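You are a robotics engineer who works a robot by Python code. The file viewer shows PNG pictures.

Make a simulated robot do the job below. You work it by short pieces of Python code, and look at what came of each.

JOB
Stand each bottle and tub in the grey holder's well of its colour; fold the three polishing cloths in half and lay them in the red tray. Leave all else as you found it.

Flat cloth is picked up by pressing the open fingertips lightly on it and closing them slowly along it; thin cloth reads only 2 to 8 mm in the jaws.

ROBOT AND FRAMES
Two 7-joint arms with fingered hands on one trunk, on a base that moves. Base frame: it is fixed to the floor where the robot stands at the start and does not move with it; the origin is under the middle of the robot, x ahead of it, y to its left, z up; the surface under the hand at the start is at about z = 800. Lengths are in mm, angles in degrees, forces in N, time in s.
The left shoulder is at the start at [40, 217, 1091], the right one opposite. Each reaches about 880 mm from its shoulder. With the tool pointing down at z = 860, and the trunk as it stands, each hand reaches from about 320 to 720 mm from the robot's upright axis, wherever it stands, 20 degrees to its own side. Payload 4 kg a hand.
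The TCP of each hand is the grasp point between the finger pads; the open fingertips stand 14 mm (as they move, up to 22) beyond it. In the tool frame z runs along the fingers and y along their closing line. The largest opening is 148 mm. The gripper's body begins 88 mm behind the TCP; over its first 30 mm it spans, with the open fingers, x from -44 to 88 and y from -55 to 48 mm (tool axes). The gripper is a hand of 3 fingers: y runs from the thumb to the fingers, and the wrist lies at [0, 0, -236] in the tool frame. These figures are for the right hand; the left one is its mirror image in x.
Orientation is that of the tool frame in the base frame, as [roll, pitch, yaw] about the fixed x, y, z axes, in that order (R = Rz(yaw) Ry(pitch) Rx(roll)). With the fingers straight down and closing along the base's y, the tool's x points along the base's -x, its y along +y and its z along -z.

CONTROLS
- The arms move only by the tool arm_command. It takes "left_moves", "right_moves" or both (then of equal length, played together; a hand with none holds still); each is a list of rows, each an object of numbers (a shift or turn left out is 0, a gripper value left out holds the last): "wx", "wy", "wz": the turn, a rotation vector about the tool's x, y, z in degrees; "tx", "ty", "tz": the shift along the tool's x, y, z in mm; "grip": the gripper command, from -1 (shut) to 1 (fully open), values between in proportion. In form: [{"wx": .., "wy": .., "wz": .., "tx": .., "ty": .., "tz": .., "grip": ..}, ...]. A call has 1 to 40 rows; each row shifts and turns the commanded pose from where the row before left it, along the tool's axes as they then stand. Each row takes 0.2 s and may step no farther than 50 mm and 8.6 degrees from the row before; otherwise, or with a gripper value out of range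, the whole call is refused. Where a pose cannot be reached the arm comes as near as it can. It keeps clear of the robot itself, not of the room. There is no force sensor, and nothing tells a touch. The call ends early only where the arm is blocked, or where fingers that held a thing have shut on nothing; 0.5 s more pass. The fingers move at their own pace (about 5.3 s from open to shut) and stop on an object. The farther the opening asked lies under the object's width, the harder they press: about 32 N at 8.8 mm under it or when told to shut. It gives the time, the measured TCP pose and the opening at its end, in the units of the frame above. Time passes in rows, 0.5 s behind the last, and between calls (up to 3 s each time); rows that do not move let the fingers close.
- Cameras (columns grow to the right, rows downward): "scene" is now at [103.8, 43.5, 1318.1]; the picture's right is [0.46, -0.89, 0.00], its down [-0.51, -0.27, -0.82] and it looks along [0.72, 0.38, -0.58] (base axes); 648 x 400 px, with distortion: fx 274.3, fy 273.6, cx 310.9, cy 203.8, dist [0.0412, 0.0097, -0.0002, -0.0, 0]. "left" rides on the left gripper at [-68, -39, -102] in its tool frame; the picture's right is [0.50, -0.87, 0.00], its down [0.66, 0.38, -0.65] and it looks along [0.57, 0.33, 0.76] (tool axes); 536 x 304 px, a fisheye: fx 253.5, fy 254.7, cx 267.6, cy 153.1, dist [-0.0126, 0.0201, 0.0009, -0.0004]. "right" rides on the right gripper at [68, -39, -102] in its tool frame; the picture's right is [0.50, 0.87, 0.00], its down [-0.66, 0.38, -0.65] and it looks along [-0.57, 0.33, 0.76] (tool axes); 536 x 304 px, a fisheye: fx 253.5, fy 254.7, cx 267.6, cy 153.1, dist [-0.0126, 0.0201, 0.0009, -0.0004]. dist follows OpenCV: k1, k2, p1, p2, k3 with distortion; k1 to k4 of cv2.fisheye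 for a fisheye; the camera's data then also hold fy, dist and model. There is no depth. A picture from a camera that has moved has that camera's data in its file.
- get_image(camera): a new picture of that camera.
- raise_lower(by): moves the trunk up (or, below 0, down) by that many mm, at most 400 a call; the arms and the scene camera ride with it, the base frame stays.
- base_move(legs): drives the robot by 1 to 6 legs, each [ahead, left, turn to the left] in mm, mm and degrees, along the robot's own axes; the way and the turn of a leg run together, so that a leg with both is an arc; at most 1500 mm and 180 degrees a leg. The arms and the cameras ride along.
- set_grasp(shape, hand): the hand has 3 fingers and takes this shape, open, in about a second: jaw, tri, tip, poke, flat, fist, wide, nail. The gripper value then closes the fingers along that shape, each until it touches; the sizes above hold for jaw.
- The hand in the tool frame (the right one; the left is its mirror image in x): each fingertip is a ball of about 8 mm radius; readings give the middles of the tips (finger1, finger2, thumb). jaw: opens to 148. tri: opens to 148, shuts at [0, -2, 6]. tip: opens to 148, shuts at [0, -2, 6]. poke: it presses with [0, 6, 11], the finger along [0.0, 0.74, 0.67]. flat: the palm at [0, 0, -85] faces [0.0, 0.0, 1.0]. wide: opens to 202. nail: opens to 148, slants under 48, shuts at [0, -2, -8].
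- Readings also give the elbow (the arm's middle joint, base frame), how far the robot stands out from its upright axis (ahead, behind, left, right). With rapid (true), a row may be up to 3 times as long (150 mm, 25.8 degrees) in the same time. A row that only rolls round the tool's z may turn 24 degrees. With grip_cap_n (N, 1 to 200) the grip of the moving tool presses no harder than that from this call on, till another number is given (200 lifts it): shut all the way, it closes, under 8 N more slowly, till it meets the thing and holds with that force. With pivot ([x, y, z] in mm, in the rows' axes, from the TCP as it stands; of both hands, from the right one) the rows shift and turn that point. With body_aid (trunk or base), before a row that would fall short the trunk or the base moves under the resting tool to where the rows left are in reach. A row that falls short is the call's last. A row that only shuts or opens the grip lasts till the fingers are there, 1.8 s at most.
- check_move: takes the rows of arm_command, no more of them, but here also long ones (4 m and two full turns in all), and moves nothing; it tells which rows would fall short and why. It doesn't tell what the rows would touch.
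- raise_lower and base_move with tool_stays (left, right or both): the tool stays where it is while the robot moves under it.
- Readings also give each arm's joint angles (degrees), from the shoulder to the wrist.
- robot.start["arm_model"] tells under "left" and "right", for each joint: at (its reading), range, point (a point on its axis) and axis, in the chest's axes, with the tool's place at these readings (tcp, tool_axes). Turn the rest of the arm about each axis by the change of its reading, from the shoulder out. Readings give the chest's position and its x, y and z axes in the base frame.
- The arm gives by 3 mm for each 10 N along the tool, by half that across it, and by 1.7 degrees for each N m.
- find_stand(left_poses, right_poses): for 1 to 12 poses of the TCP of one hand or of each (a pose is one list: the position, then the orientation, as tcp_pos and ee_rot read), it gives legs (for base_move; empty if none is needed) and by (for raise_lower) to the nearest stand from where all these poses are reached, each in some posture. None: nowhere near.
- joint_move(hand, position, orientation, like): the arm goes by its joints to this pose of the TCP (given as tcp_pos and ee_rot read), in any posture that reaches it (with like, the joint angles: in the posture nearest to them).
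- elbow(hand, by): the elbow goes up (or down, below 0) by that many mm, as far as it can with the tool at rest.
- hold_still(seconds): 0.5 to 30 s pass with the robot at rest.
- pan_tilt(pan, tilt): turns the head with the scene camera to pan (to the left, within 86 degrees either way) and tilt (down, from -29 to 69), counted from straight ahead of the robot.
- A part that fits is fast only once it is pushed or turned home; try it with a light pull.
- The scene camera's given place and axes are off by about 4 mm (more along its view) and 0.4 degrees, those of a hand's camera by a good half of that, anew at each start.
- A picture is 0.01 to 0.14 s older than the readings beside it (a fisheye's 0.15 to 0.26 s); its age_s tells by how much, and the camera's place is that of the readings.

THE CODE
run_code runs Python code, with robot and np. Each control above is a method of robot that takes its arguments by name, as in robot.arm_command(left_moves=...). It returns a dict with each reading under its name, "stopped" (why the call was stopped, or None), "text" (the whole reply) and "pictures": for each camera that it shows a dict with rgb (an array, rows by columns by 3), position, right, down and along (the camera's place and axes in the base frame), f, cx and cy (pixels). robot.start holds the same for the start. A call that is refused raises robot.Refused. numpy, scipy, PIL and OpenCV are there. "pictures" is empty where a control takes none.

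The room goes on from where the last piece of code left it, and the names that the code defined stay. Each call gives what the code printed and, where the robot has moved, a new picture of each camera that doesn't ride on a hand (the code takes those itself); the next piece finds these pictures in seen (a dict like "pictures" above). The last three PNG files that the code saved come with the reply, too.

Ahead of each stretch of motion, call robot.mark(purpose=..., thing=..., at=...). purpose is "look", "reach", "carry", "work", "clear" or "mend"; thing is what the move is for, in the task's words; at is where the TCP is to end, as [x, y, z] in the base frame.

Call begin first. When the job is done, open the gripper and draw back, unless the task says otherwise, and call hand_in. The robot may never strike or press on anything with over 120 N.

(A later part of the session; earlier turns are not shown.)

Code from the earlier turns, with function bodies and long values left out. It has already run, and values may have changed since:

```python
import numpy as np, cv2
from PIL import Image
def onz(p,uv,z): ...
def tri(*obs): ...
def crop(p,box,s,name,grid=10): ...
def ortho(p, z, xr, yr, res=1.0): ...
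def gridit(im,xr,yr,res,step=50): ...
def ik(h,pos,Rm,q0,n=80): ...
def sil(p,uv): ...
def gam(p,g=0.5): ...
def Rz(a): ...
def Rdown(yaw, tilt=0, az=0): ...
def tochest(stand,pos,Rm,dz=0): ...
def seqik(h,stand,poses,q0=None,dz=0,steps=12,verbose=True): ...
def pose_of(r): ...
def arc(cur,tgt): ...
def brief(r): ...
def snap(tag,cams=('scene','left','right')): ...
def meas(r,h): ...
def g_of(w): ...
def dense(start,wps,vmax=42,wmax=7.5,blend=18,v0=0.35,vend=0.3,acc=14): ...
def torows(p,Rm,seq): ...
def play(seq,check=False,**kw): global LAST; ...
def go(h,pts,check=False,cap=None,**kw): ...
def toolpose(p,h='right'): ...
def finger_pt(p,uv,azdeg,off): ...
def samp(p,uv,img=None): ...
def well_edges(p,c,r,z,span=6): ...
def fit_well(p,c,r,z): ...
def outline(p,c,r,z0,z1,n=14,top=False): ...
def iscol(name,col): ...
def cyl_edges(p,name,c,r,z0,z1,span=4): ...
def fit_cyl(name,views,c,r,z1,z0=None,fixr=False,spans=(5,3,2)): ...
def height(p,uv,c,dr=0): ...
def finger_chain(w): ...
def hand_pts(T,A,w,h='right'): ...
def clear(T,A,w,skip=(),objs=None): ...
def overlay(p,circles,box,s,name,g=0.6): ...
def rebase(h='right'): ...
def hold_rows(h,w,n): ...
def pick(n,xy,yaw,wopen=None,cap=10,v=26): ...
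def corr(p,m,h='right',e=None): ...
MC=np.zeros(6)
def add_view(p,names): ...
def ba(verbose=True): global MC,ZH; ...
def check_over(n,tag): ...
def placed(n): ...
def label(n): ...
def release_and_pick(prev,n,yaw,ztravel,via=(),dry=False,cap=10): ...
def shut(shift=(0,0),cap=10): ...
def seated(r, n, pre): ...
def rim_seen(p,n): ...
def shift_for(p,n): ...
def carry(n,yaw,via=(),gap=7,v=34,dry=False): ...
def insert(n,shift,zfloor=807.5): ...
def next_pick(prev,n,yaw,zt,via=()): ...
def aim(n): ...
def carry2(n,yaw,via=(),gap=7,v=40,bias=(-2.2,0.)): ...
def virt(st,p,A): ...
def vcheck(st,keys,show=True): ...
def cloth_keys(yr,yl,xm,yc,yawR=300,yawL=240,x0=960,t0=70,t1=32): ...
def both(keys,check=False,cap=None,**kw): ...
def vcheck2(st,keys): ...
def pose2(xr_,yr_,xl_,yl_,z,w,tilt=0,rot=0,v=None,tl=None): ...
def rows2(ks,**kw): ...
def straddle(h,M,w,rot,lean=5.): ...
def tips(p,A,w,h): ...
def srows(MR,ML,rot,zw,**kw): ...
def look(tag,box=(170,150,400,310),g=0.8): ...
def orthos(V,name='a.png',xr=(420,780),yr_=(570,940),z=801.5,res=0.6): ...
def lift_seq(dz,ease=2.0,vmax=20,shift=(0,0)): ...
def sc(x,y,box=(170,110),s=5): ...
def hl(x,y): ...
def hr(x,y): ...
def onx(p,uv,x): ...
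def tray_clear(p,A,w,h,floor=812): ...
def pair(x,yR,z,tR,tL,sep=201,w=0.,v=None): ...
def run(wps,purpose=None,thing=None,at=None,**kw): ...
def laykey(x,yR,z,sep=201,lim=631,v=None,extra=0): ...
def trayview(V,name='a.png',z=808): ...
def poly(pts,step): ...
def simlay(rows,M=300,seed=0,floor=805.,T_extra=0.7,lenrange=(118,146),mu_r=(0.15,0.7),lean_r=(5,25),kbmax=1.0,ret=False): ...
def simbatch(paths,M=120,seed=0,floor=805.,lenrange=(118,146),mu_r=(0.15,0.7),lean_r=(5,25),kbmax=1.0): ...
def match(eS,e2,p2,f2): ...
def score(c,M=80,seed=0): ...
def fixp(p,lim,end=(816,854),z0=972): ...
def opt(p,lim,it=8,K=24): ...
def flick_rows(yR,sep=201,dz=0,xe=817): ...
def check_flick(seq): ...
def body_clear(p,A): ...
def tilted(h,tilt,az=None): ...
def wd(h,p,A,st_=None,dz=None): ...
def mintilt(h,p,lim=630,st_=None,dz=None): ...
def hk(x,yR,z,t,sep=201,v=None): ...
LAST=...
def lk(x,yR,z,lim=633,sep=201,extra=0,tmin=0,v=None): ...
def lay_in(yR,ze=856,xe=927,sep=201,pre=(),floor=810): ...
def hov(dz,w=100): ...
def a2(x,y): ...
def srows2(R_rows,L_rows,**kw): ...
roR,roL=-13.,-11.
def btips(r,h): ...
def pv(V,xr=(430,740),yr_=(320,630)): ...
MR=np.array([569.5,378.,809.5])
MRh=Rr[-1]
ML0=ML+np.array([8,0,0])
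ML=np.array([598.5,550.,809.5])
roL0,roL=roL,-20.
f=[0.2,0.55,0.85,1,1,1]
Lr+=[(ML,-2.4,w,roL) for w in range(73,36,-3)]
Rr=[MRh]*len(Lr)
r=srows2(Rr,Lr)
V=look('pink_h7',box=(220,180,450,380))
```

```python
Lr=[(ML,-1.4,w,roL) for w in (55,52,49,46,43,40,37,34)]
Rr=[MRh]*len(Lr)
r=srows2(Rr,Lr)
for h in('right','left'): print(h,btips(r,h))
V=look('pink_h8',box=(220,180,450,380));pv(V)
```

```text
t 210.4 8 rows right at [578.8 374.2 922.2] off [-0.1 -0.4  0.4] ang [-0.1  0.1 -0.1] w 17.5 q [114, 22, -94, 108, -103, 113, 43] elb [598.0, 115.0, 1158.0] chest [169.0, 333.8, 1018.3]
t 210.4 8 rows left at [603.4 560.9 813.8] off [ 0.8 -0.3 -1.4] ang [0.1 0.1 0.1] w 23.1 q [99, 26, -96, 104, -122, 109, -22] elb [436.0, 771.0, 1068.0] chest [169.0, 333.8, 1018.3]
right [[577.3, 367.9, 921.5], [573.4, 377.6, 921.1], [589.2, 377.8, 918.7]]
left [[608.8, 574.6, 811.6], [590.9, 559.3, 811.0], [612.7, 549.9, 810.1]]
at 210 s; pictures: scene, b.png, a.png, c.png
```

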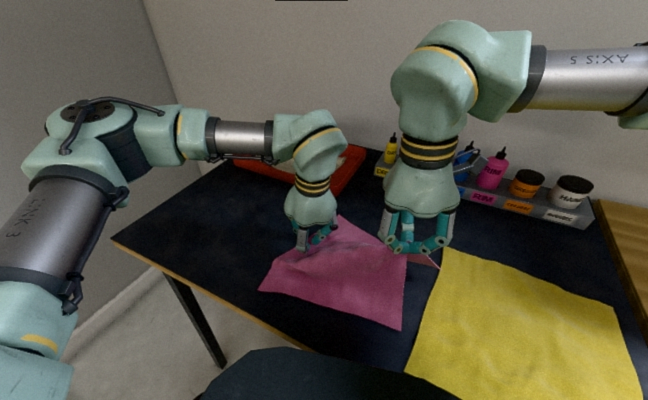

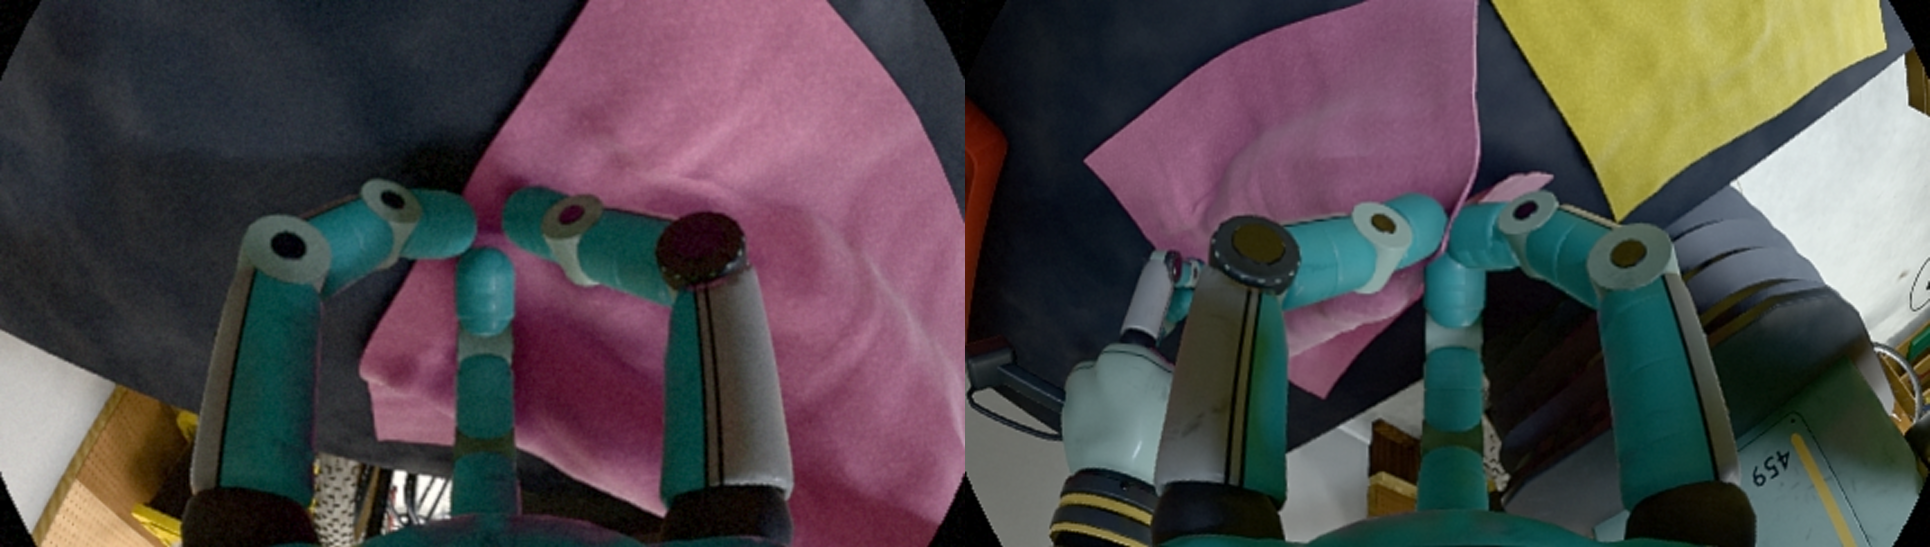

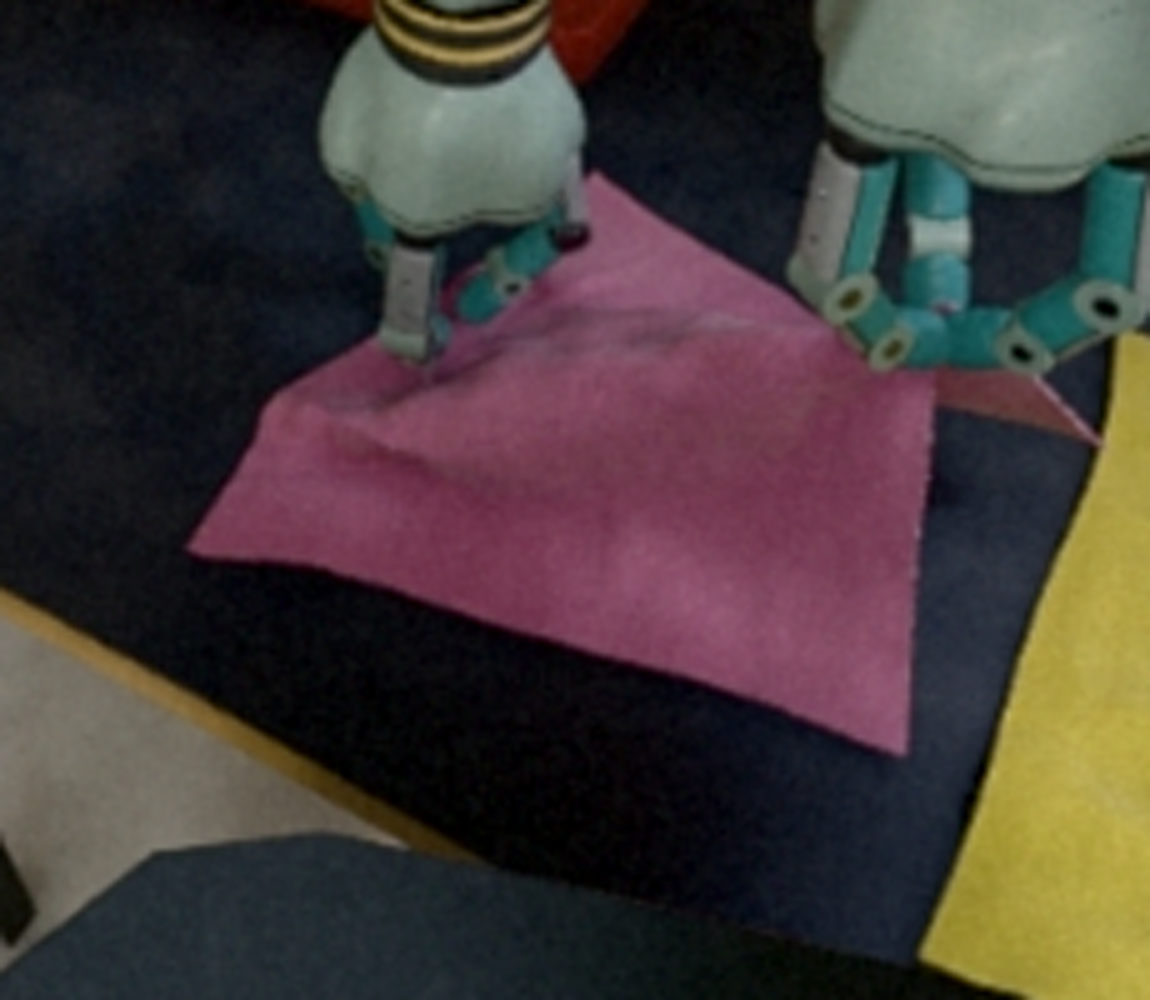

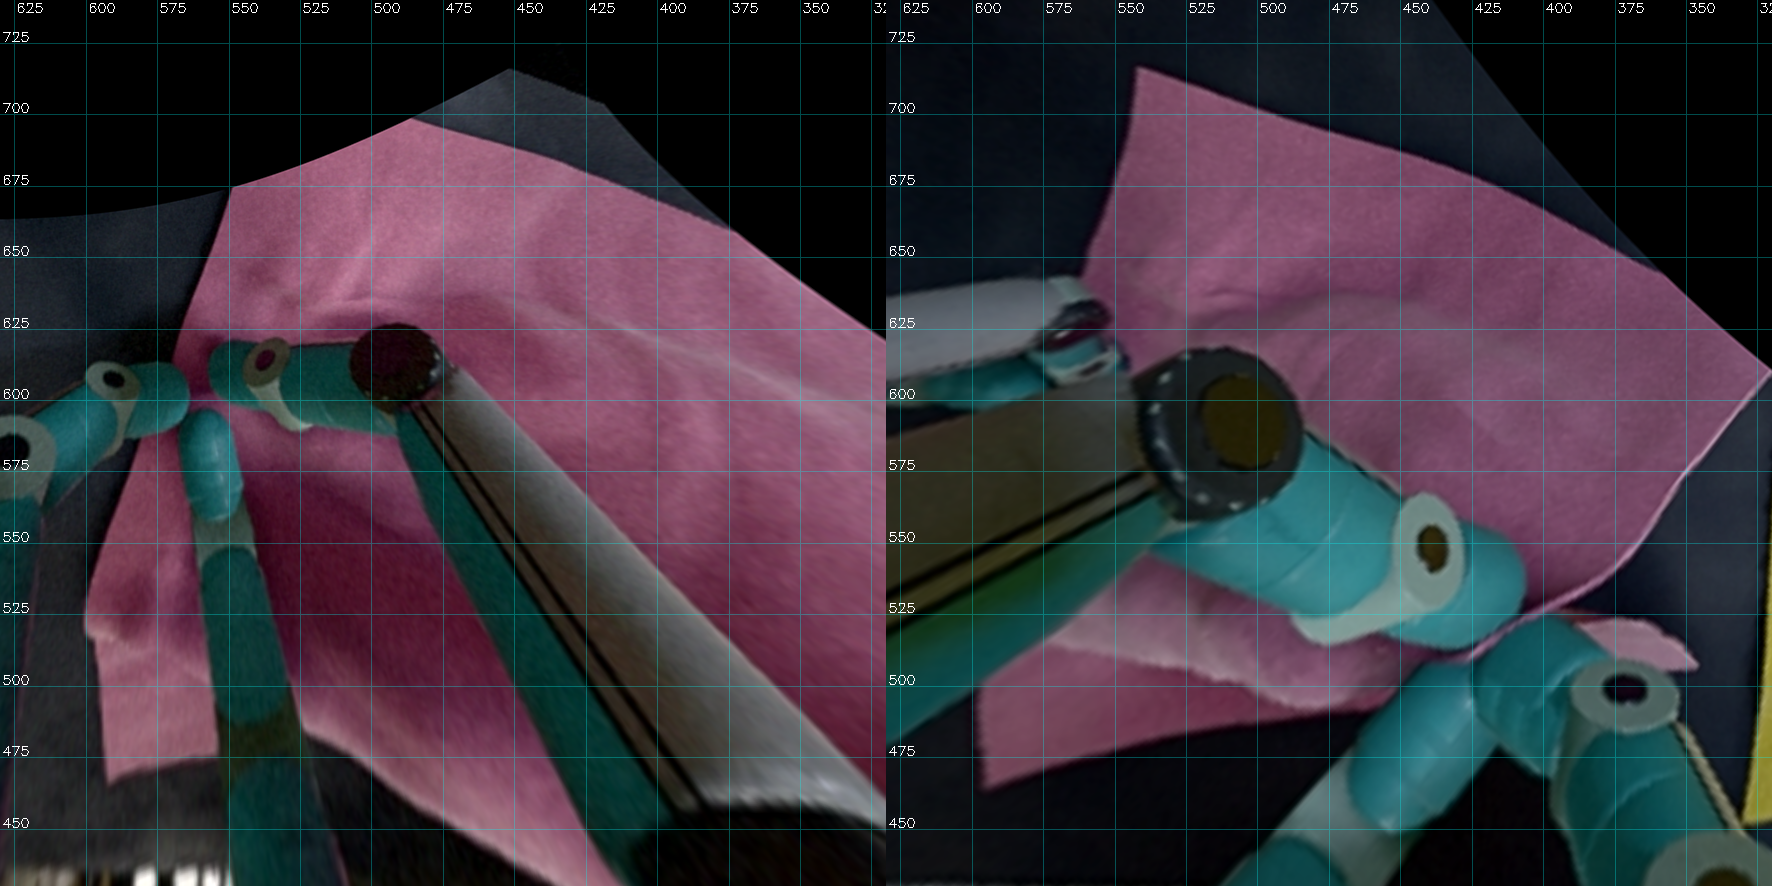

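```python
ML0=ML.copy();ML=np.array([590.,536.,809.5]);roL0,roL=roL,-13.
n=16;a_=np.clip((np.arange(n)-2)/10,0,1);a_=a_*a_*(3-2*a_)
dzs=np.interp(np.arange(n),[0,1,2,3,5,7,15],[2,7,15,23,35,40,40]);ws=np.minimum(116,26+6*np.arange(1,n+1))
Lr=[(ML0+(ML-ML0)*a,dz,w,roL0+(roL-roL0)*a) for a,dz,w in zip(a_,dzs,ws)]
Rr=[(MRh[0]+np.array([4,0,0])*a,106+10*a,0,MRh[3]) for a in a_]
MRh=Rr[-1]
robot.mark(purpose='mend',thing='pink polishing cloth',at=[float(x) for x in straddle('left',ML+[0,0,40],116,roL)[0]])
r=srows2(Rr,Lr)
for h in('right','left'): print(h,btips(r,h))
V=look('pink_h9',box=(220,180,450,380));pv(V)
```

```text
t 214.1 16 rows right at [583.1 374.8 931.6] off [ 0.2  0.2 -0.2] ang [-0.1  0.1 -0.1] w 17.5 q [115, 22, -94, 106, -103, 114, 41] elb [595.0, 115.0, 1164.0] chest [169.1, 333.9, 1018.3]
t 214.1 16 rows left at [598.1 566.5 857.3] off [ 0.8 -1.  -1.1] ang [0.  0.1 0. ] w 114.8 q [103, 27, -94, 104, -119, 113, -19] elb [428.0, 774.0, 1095.0] chest [169.1, 333.9, 1018.3]
right [[581.6, 368.5, 930.9], [577.7, 378.2, 930.5], [593.5, 378.4, 928.1]]
left [[613.7, 631.2, 857.5], [536.3, 547.7, 848.2], [646.9, 521.7, 847.6]]
at 214 s; pictures: scene, b.png, a.png, c.png
```

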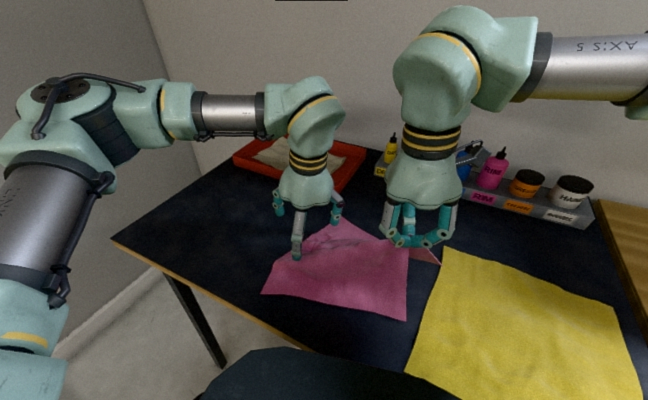

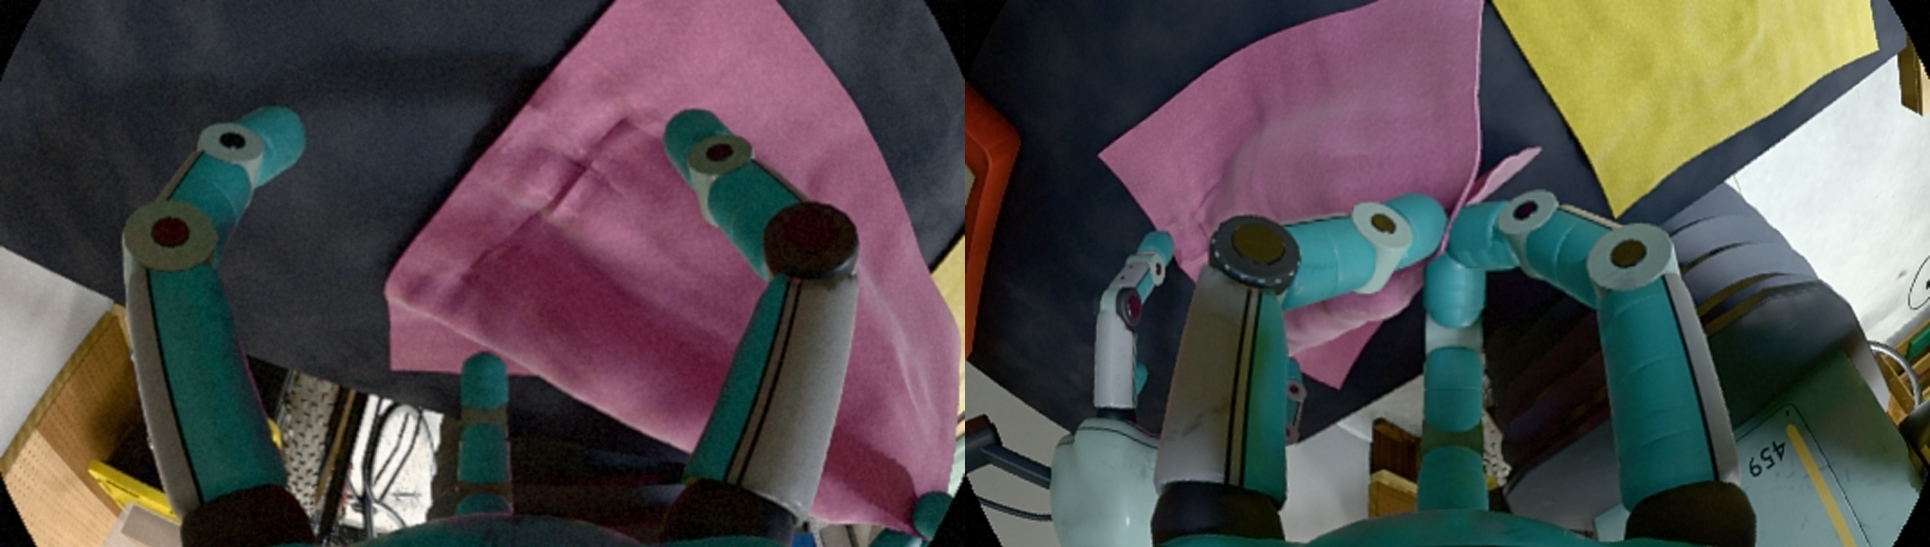

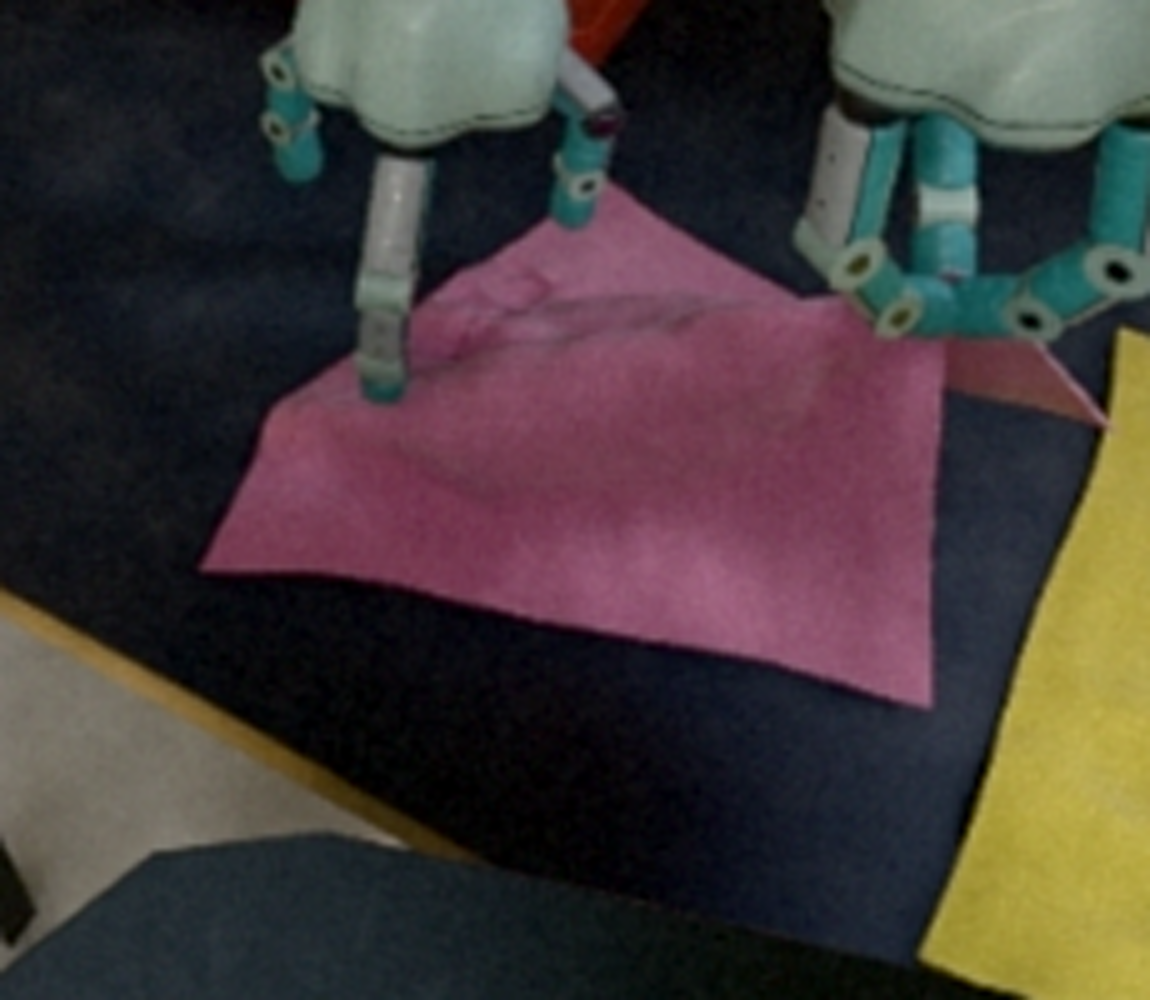

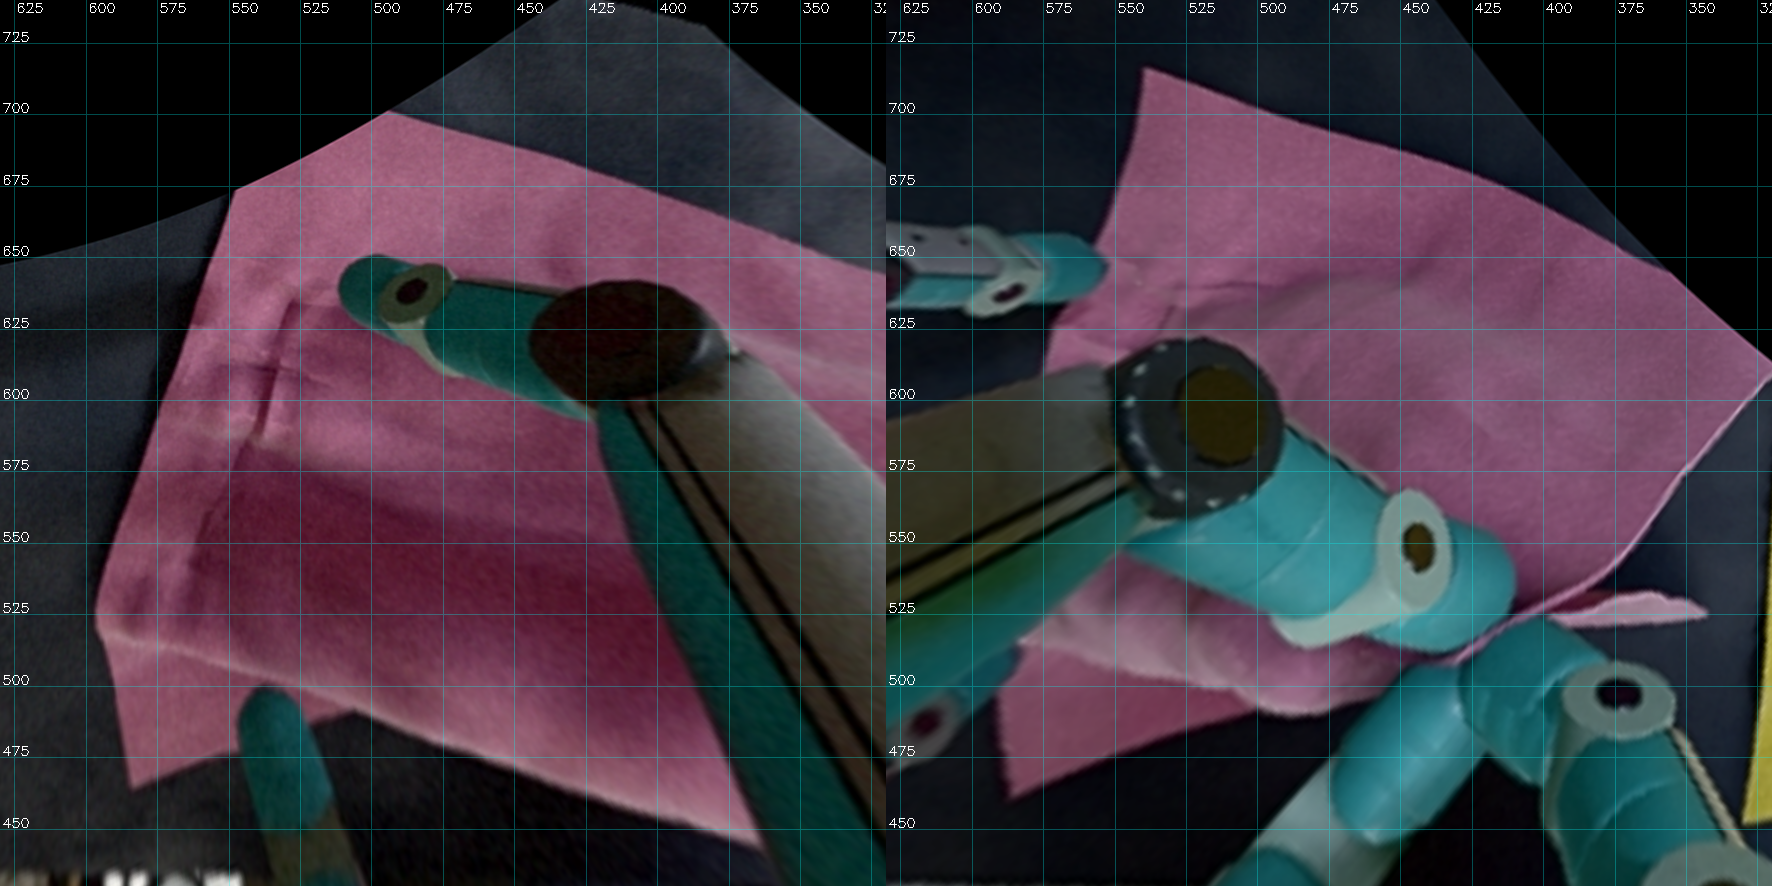

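```python
S_,L_,R_=V;Rc=corr(R_,MC)
s2=lambda x,y: sc(x,y,(220,180),5)
print('ridge end',tri((L_,hl(388,291)),(S_,s2(270,410))))
print('near-left corner',tri((L_,hl(391,369)),(S_,s2(202,571)),(Rc,hr(1339,388))))
print('far-left corner',onz(Rc,hr(1098,155),801.5))
print('near-right corner',tri((S_,s2(932,707)),(Rc,hr(1540,150))))
print('far-right corner',tri((S_,s2(1108,427)),(Rc,hr(1482,0))))
print('groove far end',tri((L_,hl(625,120)),(S_,s2(549,287))))
print(L_['position'],Rc['position'],S_['position'])
# plane sweep between left cam and scene/right cams
xr=(470,700);yr_=(420,610);res=1.0
def nrm(im):
    g=cv2.cvtColor(im,cv2.COLOR_RGB2GRAY).astype(np.float32);g=cv2.GaussianBlur(g,(0,0),1.5);return g-cv2.GaussianBlur(g,(0,0),7)
zs=np.arange(800,880,2.)
def ncc(a,b,s=9):
    f=lambda x: cv2.GaussianBlur(x,(0,0),s)
    return f(a*b)/np.sqrt(f(a*a)*f(b*b)+1e-3)
C1=np.stack([ncc(nrm(ortho(L_,z,xr,yr_,res)),nrm(ortho(S_,z,xr,yr_,res))) for z in zs])
Z=zs[C1.argmax(0)];Q=C1.max(0)
im=cv2.applyColorMap(np.uint8((Z-800)/80*255),cv2.COLORMAP_JET)[:,:,::-1].copy();im[Q<0.3]//=3
im=cv2.resize(im,None,fx=3,fy=3,interpolation=cv2.INTER_NEAREST)
Image.fromarray(np.hstack([gridit(im,xr,yr_,1/3,25),gridit(ortho(gam(L_,0.9),812,xr,yr_,1/3),xr,yr_,1/3,25)[:im.shape[0],:im.shape[1]],gridit(ortho(gam(S_,0.8),812,xr,yr_,1/3),xr,yr_,1/3,25)[:im.shape[0],:im.shape[1]]])).save('a.png')
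```

```text
ridge end (array([528.9, 594.6, 809.2]), [[-0.7, 0.1], [0.3, 0.1]])
near-left corner (array([463.5, 583.1, 801.6]), [[0.6, 1.0], [-0.7, -0.3], [-0.2, -0.9]])
far-left corner [716.02078505 539.25861127 801.5       ]
near-right corner (array([527.9, 343.3, 808.5]), [[-0.1, -0.0], [0.1, -0.1]])
far-right corner (array([619.9, 319.3, 861. ]), [[-1.6, -0.6], [3.0, -1.9]])
groove far end (array([636.7, 527.7, 807.9]), [[3.1, -0.3], [-0.9, 0.2]])
[671.3 580.9 961.5] [ 646.05983295  333.59429078 1037.14068272] [ 265.9  378.7 1238.1]
at 214 s; pictures: a.png
```

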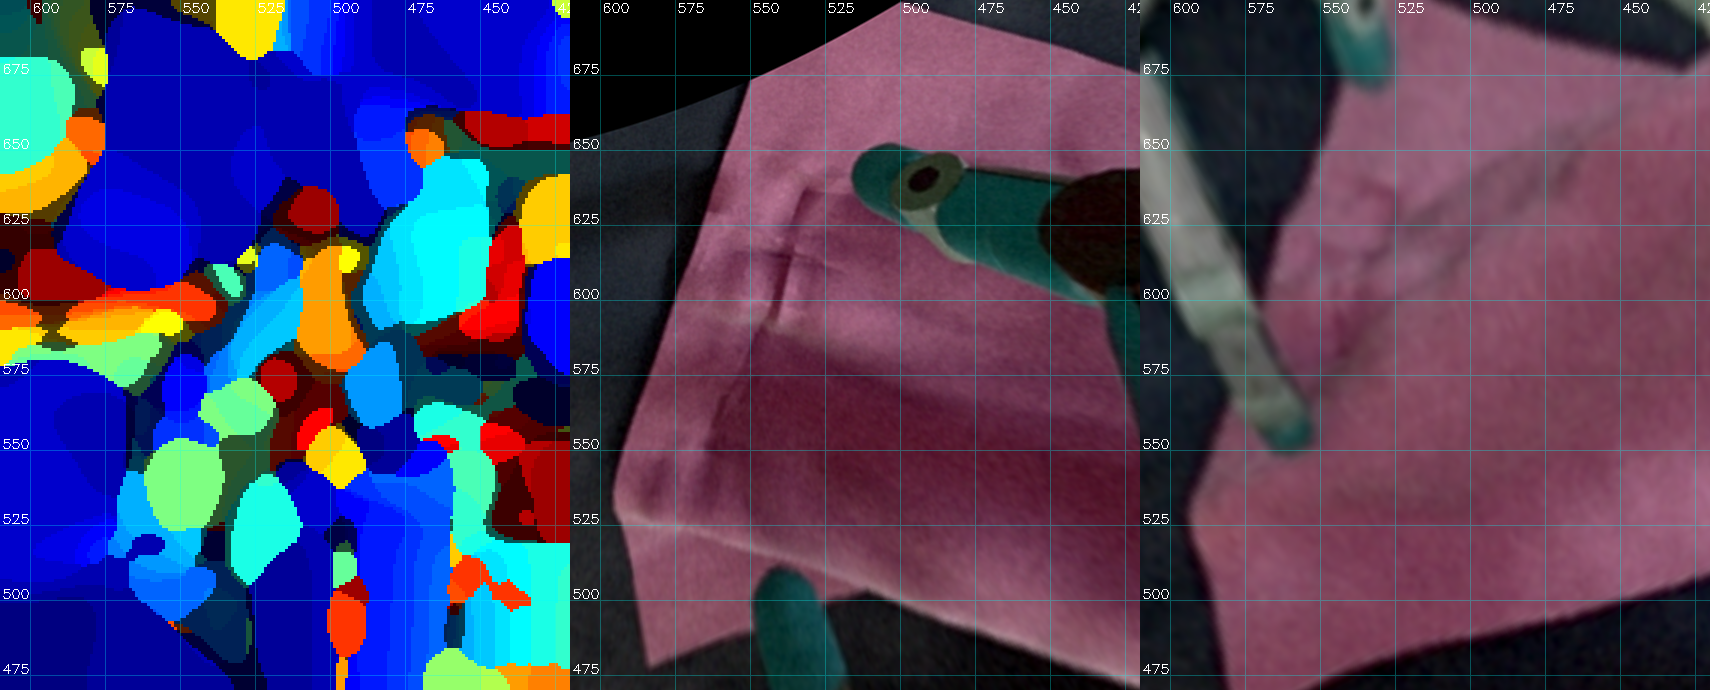

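```python
def Lpose(far,w,ro,dz):
    sp=(w/2+8)*np.sqrt(3);d=np.array([np.cos(np.radians(ro)),np.sin(np.radians(ro)),0])
    return straddle('left',np.r_[far,809.5+dz]-d*sp/2,w,ro)
far0=np.array([646.,523.]);far=np.array([631.,524.]);roL=-12.5
rows=[Lpose(far0+(far-far0)*a,w,roL,dz) for a,w,dz in ((0.3,121,40),(0.7,127,38),(1,132,32),(1,132,22),(1,132,12),(1,132,5),(1,132,0.5),(1,132,-2))]
rows+=[Lpose(far,w,roL,-2.2) for w in range(128,83,-4)]
robot.mark(purpose='work',thing='pink polishing cloth',at=[float(x) for x in rows[-1][0]])
r=play({'left':rows},grip_cap_n=40)
for h in('right','left'): print(h,btips(r,h))
V=look('pink_h10',box=(220,180,450,380));pv(V)
```

```text
t 218.6 20 rows left at [595.  556.3 814.2] off [ 1.  -0.9 -1.3] ang [ 0.3  0.  -0.1] w 24.1 q [99, 26, -96, 106, -122, 110, -14] elb [437.0, 770.0, 1067.0] chest [169.0, 333.8, 1018.4]
right [[581.7, 368.0, 931.8], [577.8, 377.7, 931.4], [593.6, 377.9, 929.0]]
left [[599.0, 570.5, 813.3], [581.6, 551.8, 811.7], [608.5, 545.0, 809.1]]
at 219 s; pictures: scene, b.png, a.png, c.png
```

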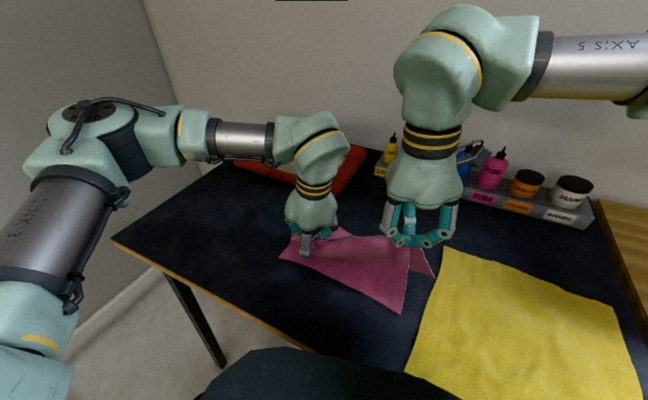

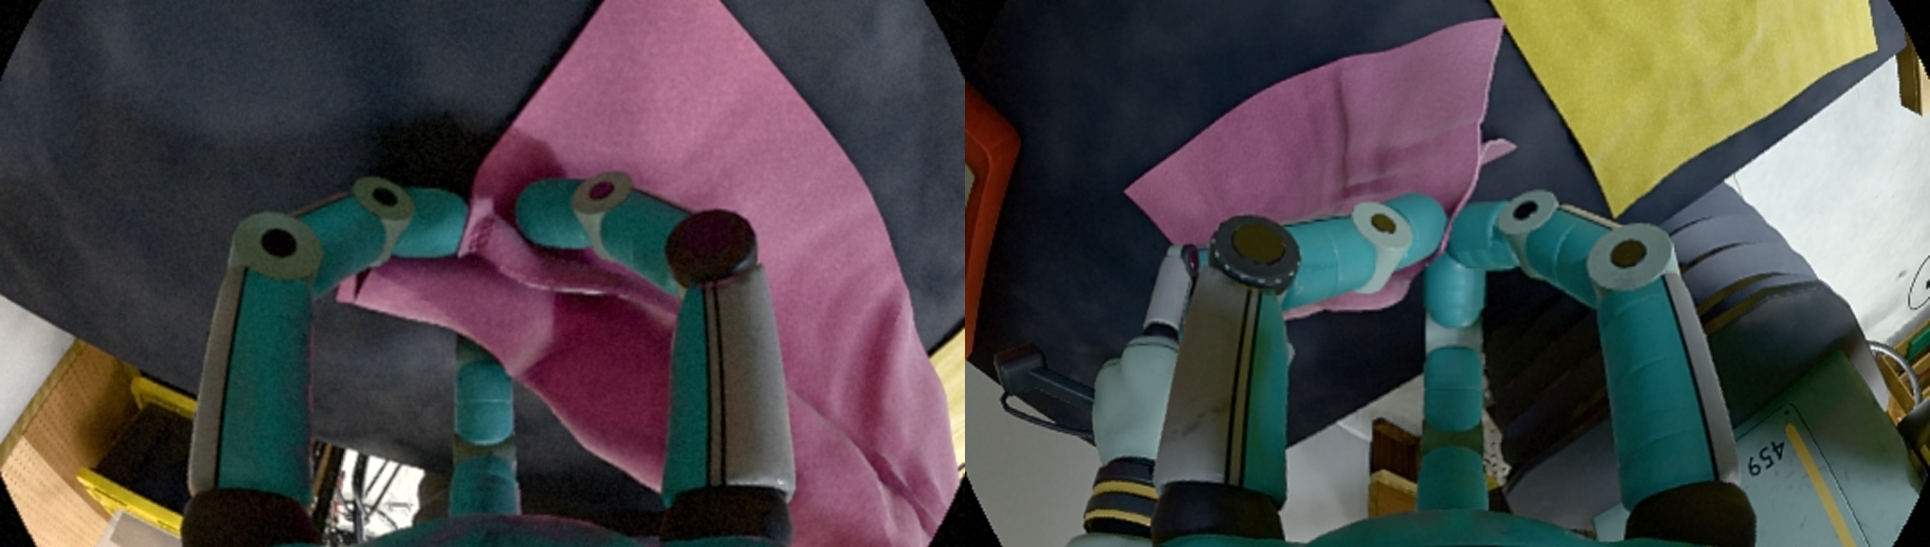

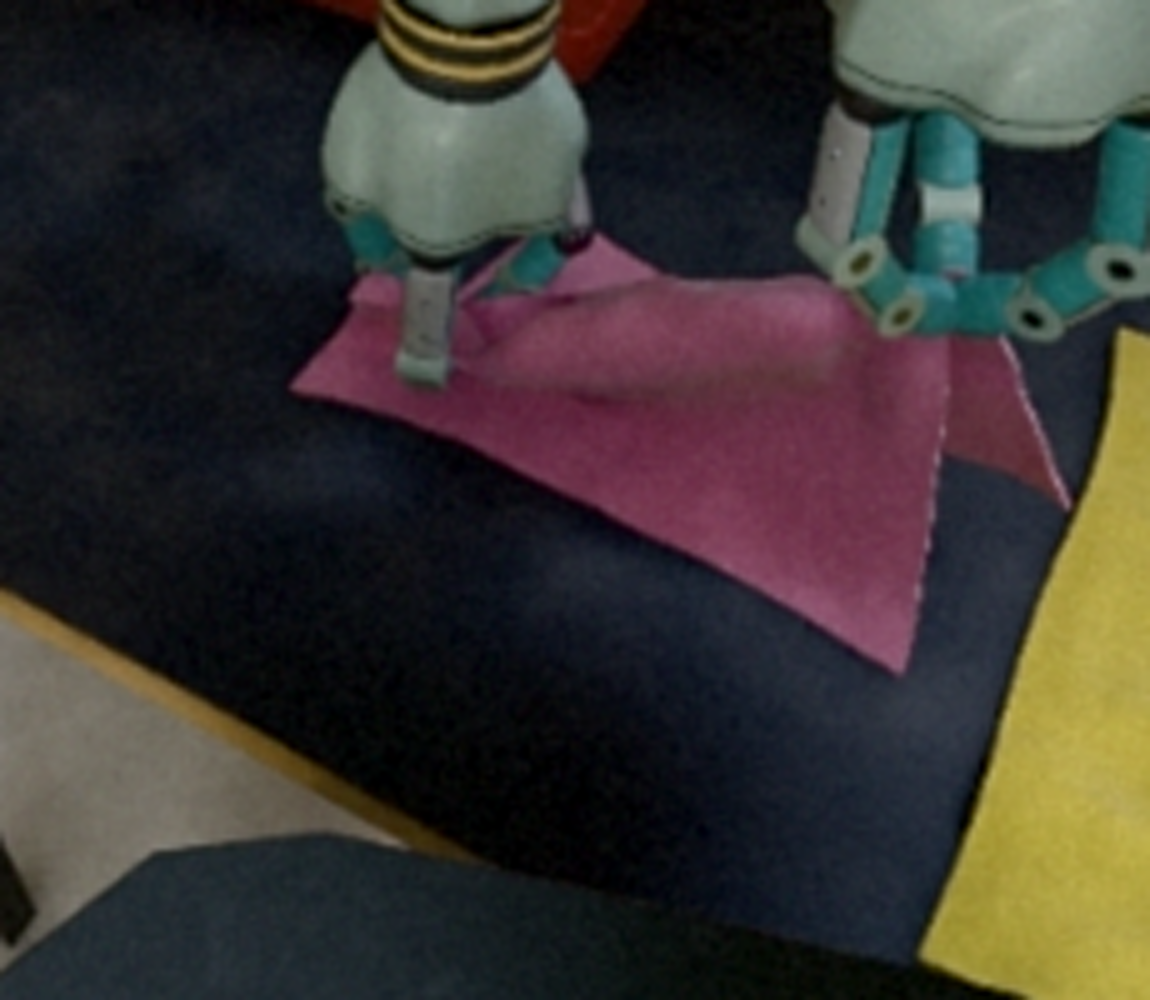

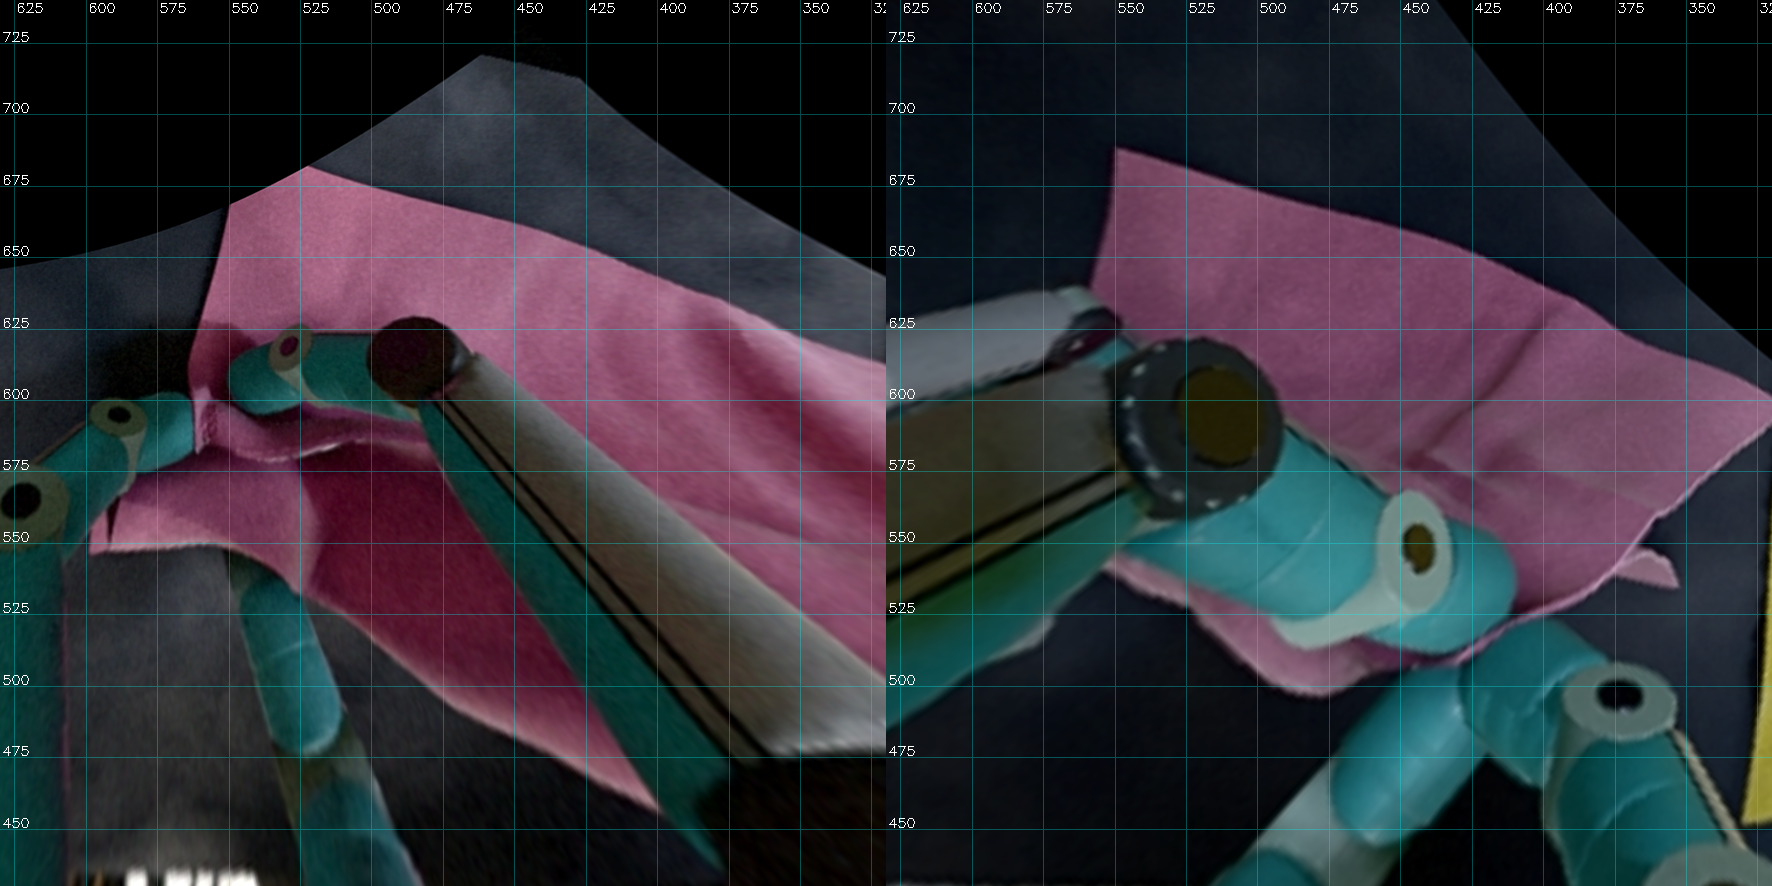

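```python
print(LAST['text'])
S_,L_,R_=V;Rc=corr(R_,MC)
crop(gam(S_,0.8),(270,215,370,280),13,'a.png',10)
crop(gam(L_,0.85),(170,50,420,250),6,'b.png',10)
crop(gam(R_,0.85),(60,0,330,200),5,'c.png',10)
```

```text
clock: 218.6
left_tcp_pos: [595.0, 556.3, 814.2]
left_ee_rot: [177.3, 4.5, -132.7]
left_grip_width: 24.1
left_shape: jaw
left_fingertips: [[-13.1, 6.6, 2.2], [12.5, 6.7, 1.8], [-0.5, -17.8, 4.3]]
left_joint angles: [98.6, 26.2, -95.7, 105.9, -122.0, 109.8, -13.9]
left_elbow: [437.0, 770.0, 1067.0]
right_tcp_pos: [583.2, 374.3, 932.5]
right_ee_rot: [177.4, -4.4, -70.0]
right_grip_width: 17.5
right_shape: jaw
right_fingertips: [[5.3, 3.5, 1.3], [-5.1, 3.9, 0.9], [-0.1, -11.2, 3.0]]
right_joint angles: [114.9, 21.5, -94.3, 106.0, -102.8, 114.4, 40.7]
right_elbow: [595.0, 114.0, 1164.9]
left joints allow a turn about the tool's z of: [160.0, -210.0]
trunk travel left (down, up): [-189.0, 317.0]
robot x, y, heading: [163.7, 329.8, 15.0]
stands out: [580.0, 280.0, 410.0, 380.0]
chest position: [169.0, 333.8, 1018.4]
chest axes: [[0.9654, 0.2609, -0.0047], [-0.2609, 0.9654, -0.0002], [0.0045, 0.0014, 1.0]]
head pan, tilt: [12.1, 40.0]
at 219 s; pictures: a.png, b.png, c.png
```

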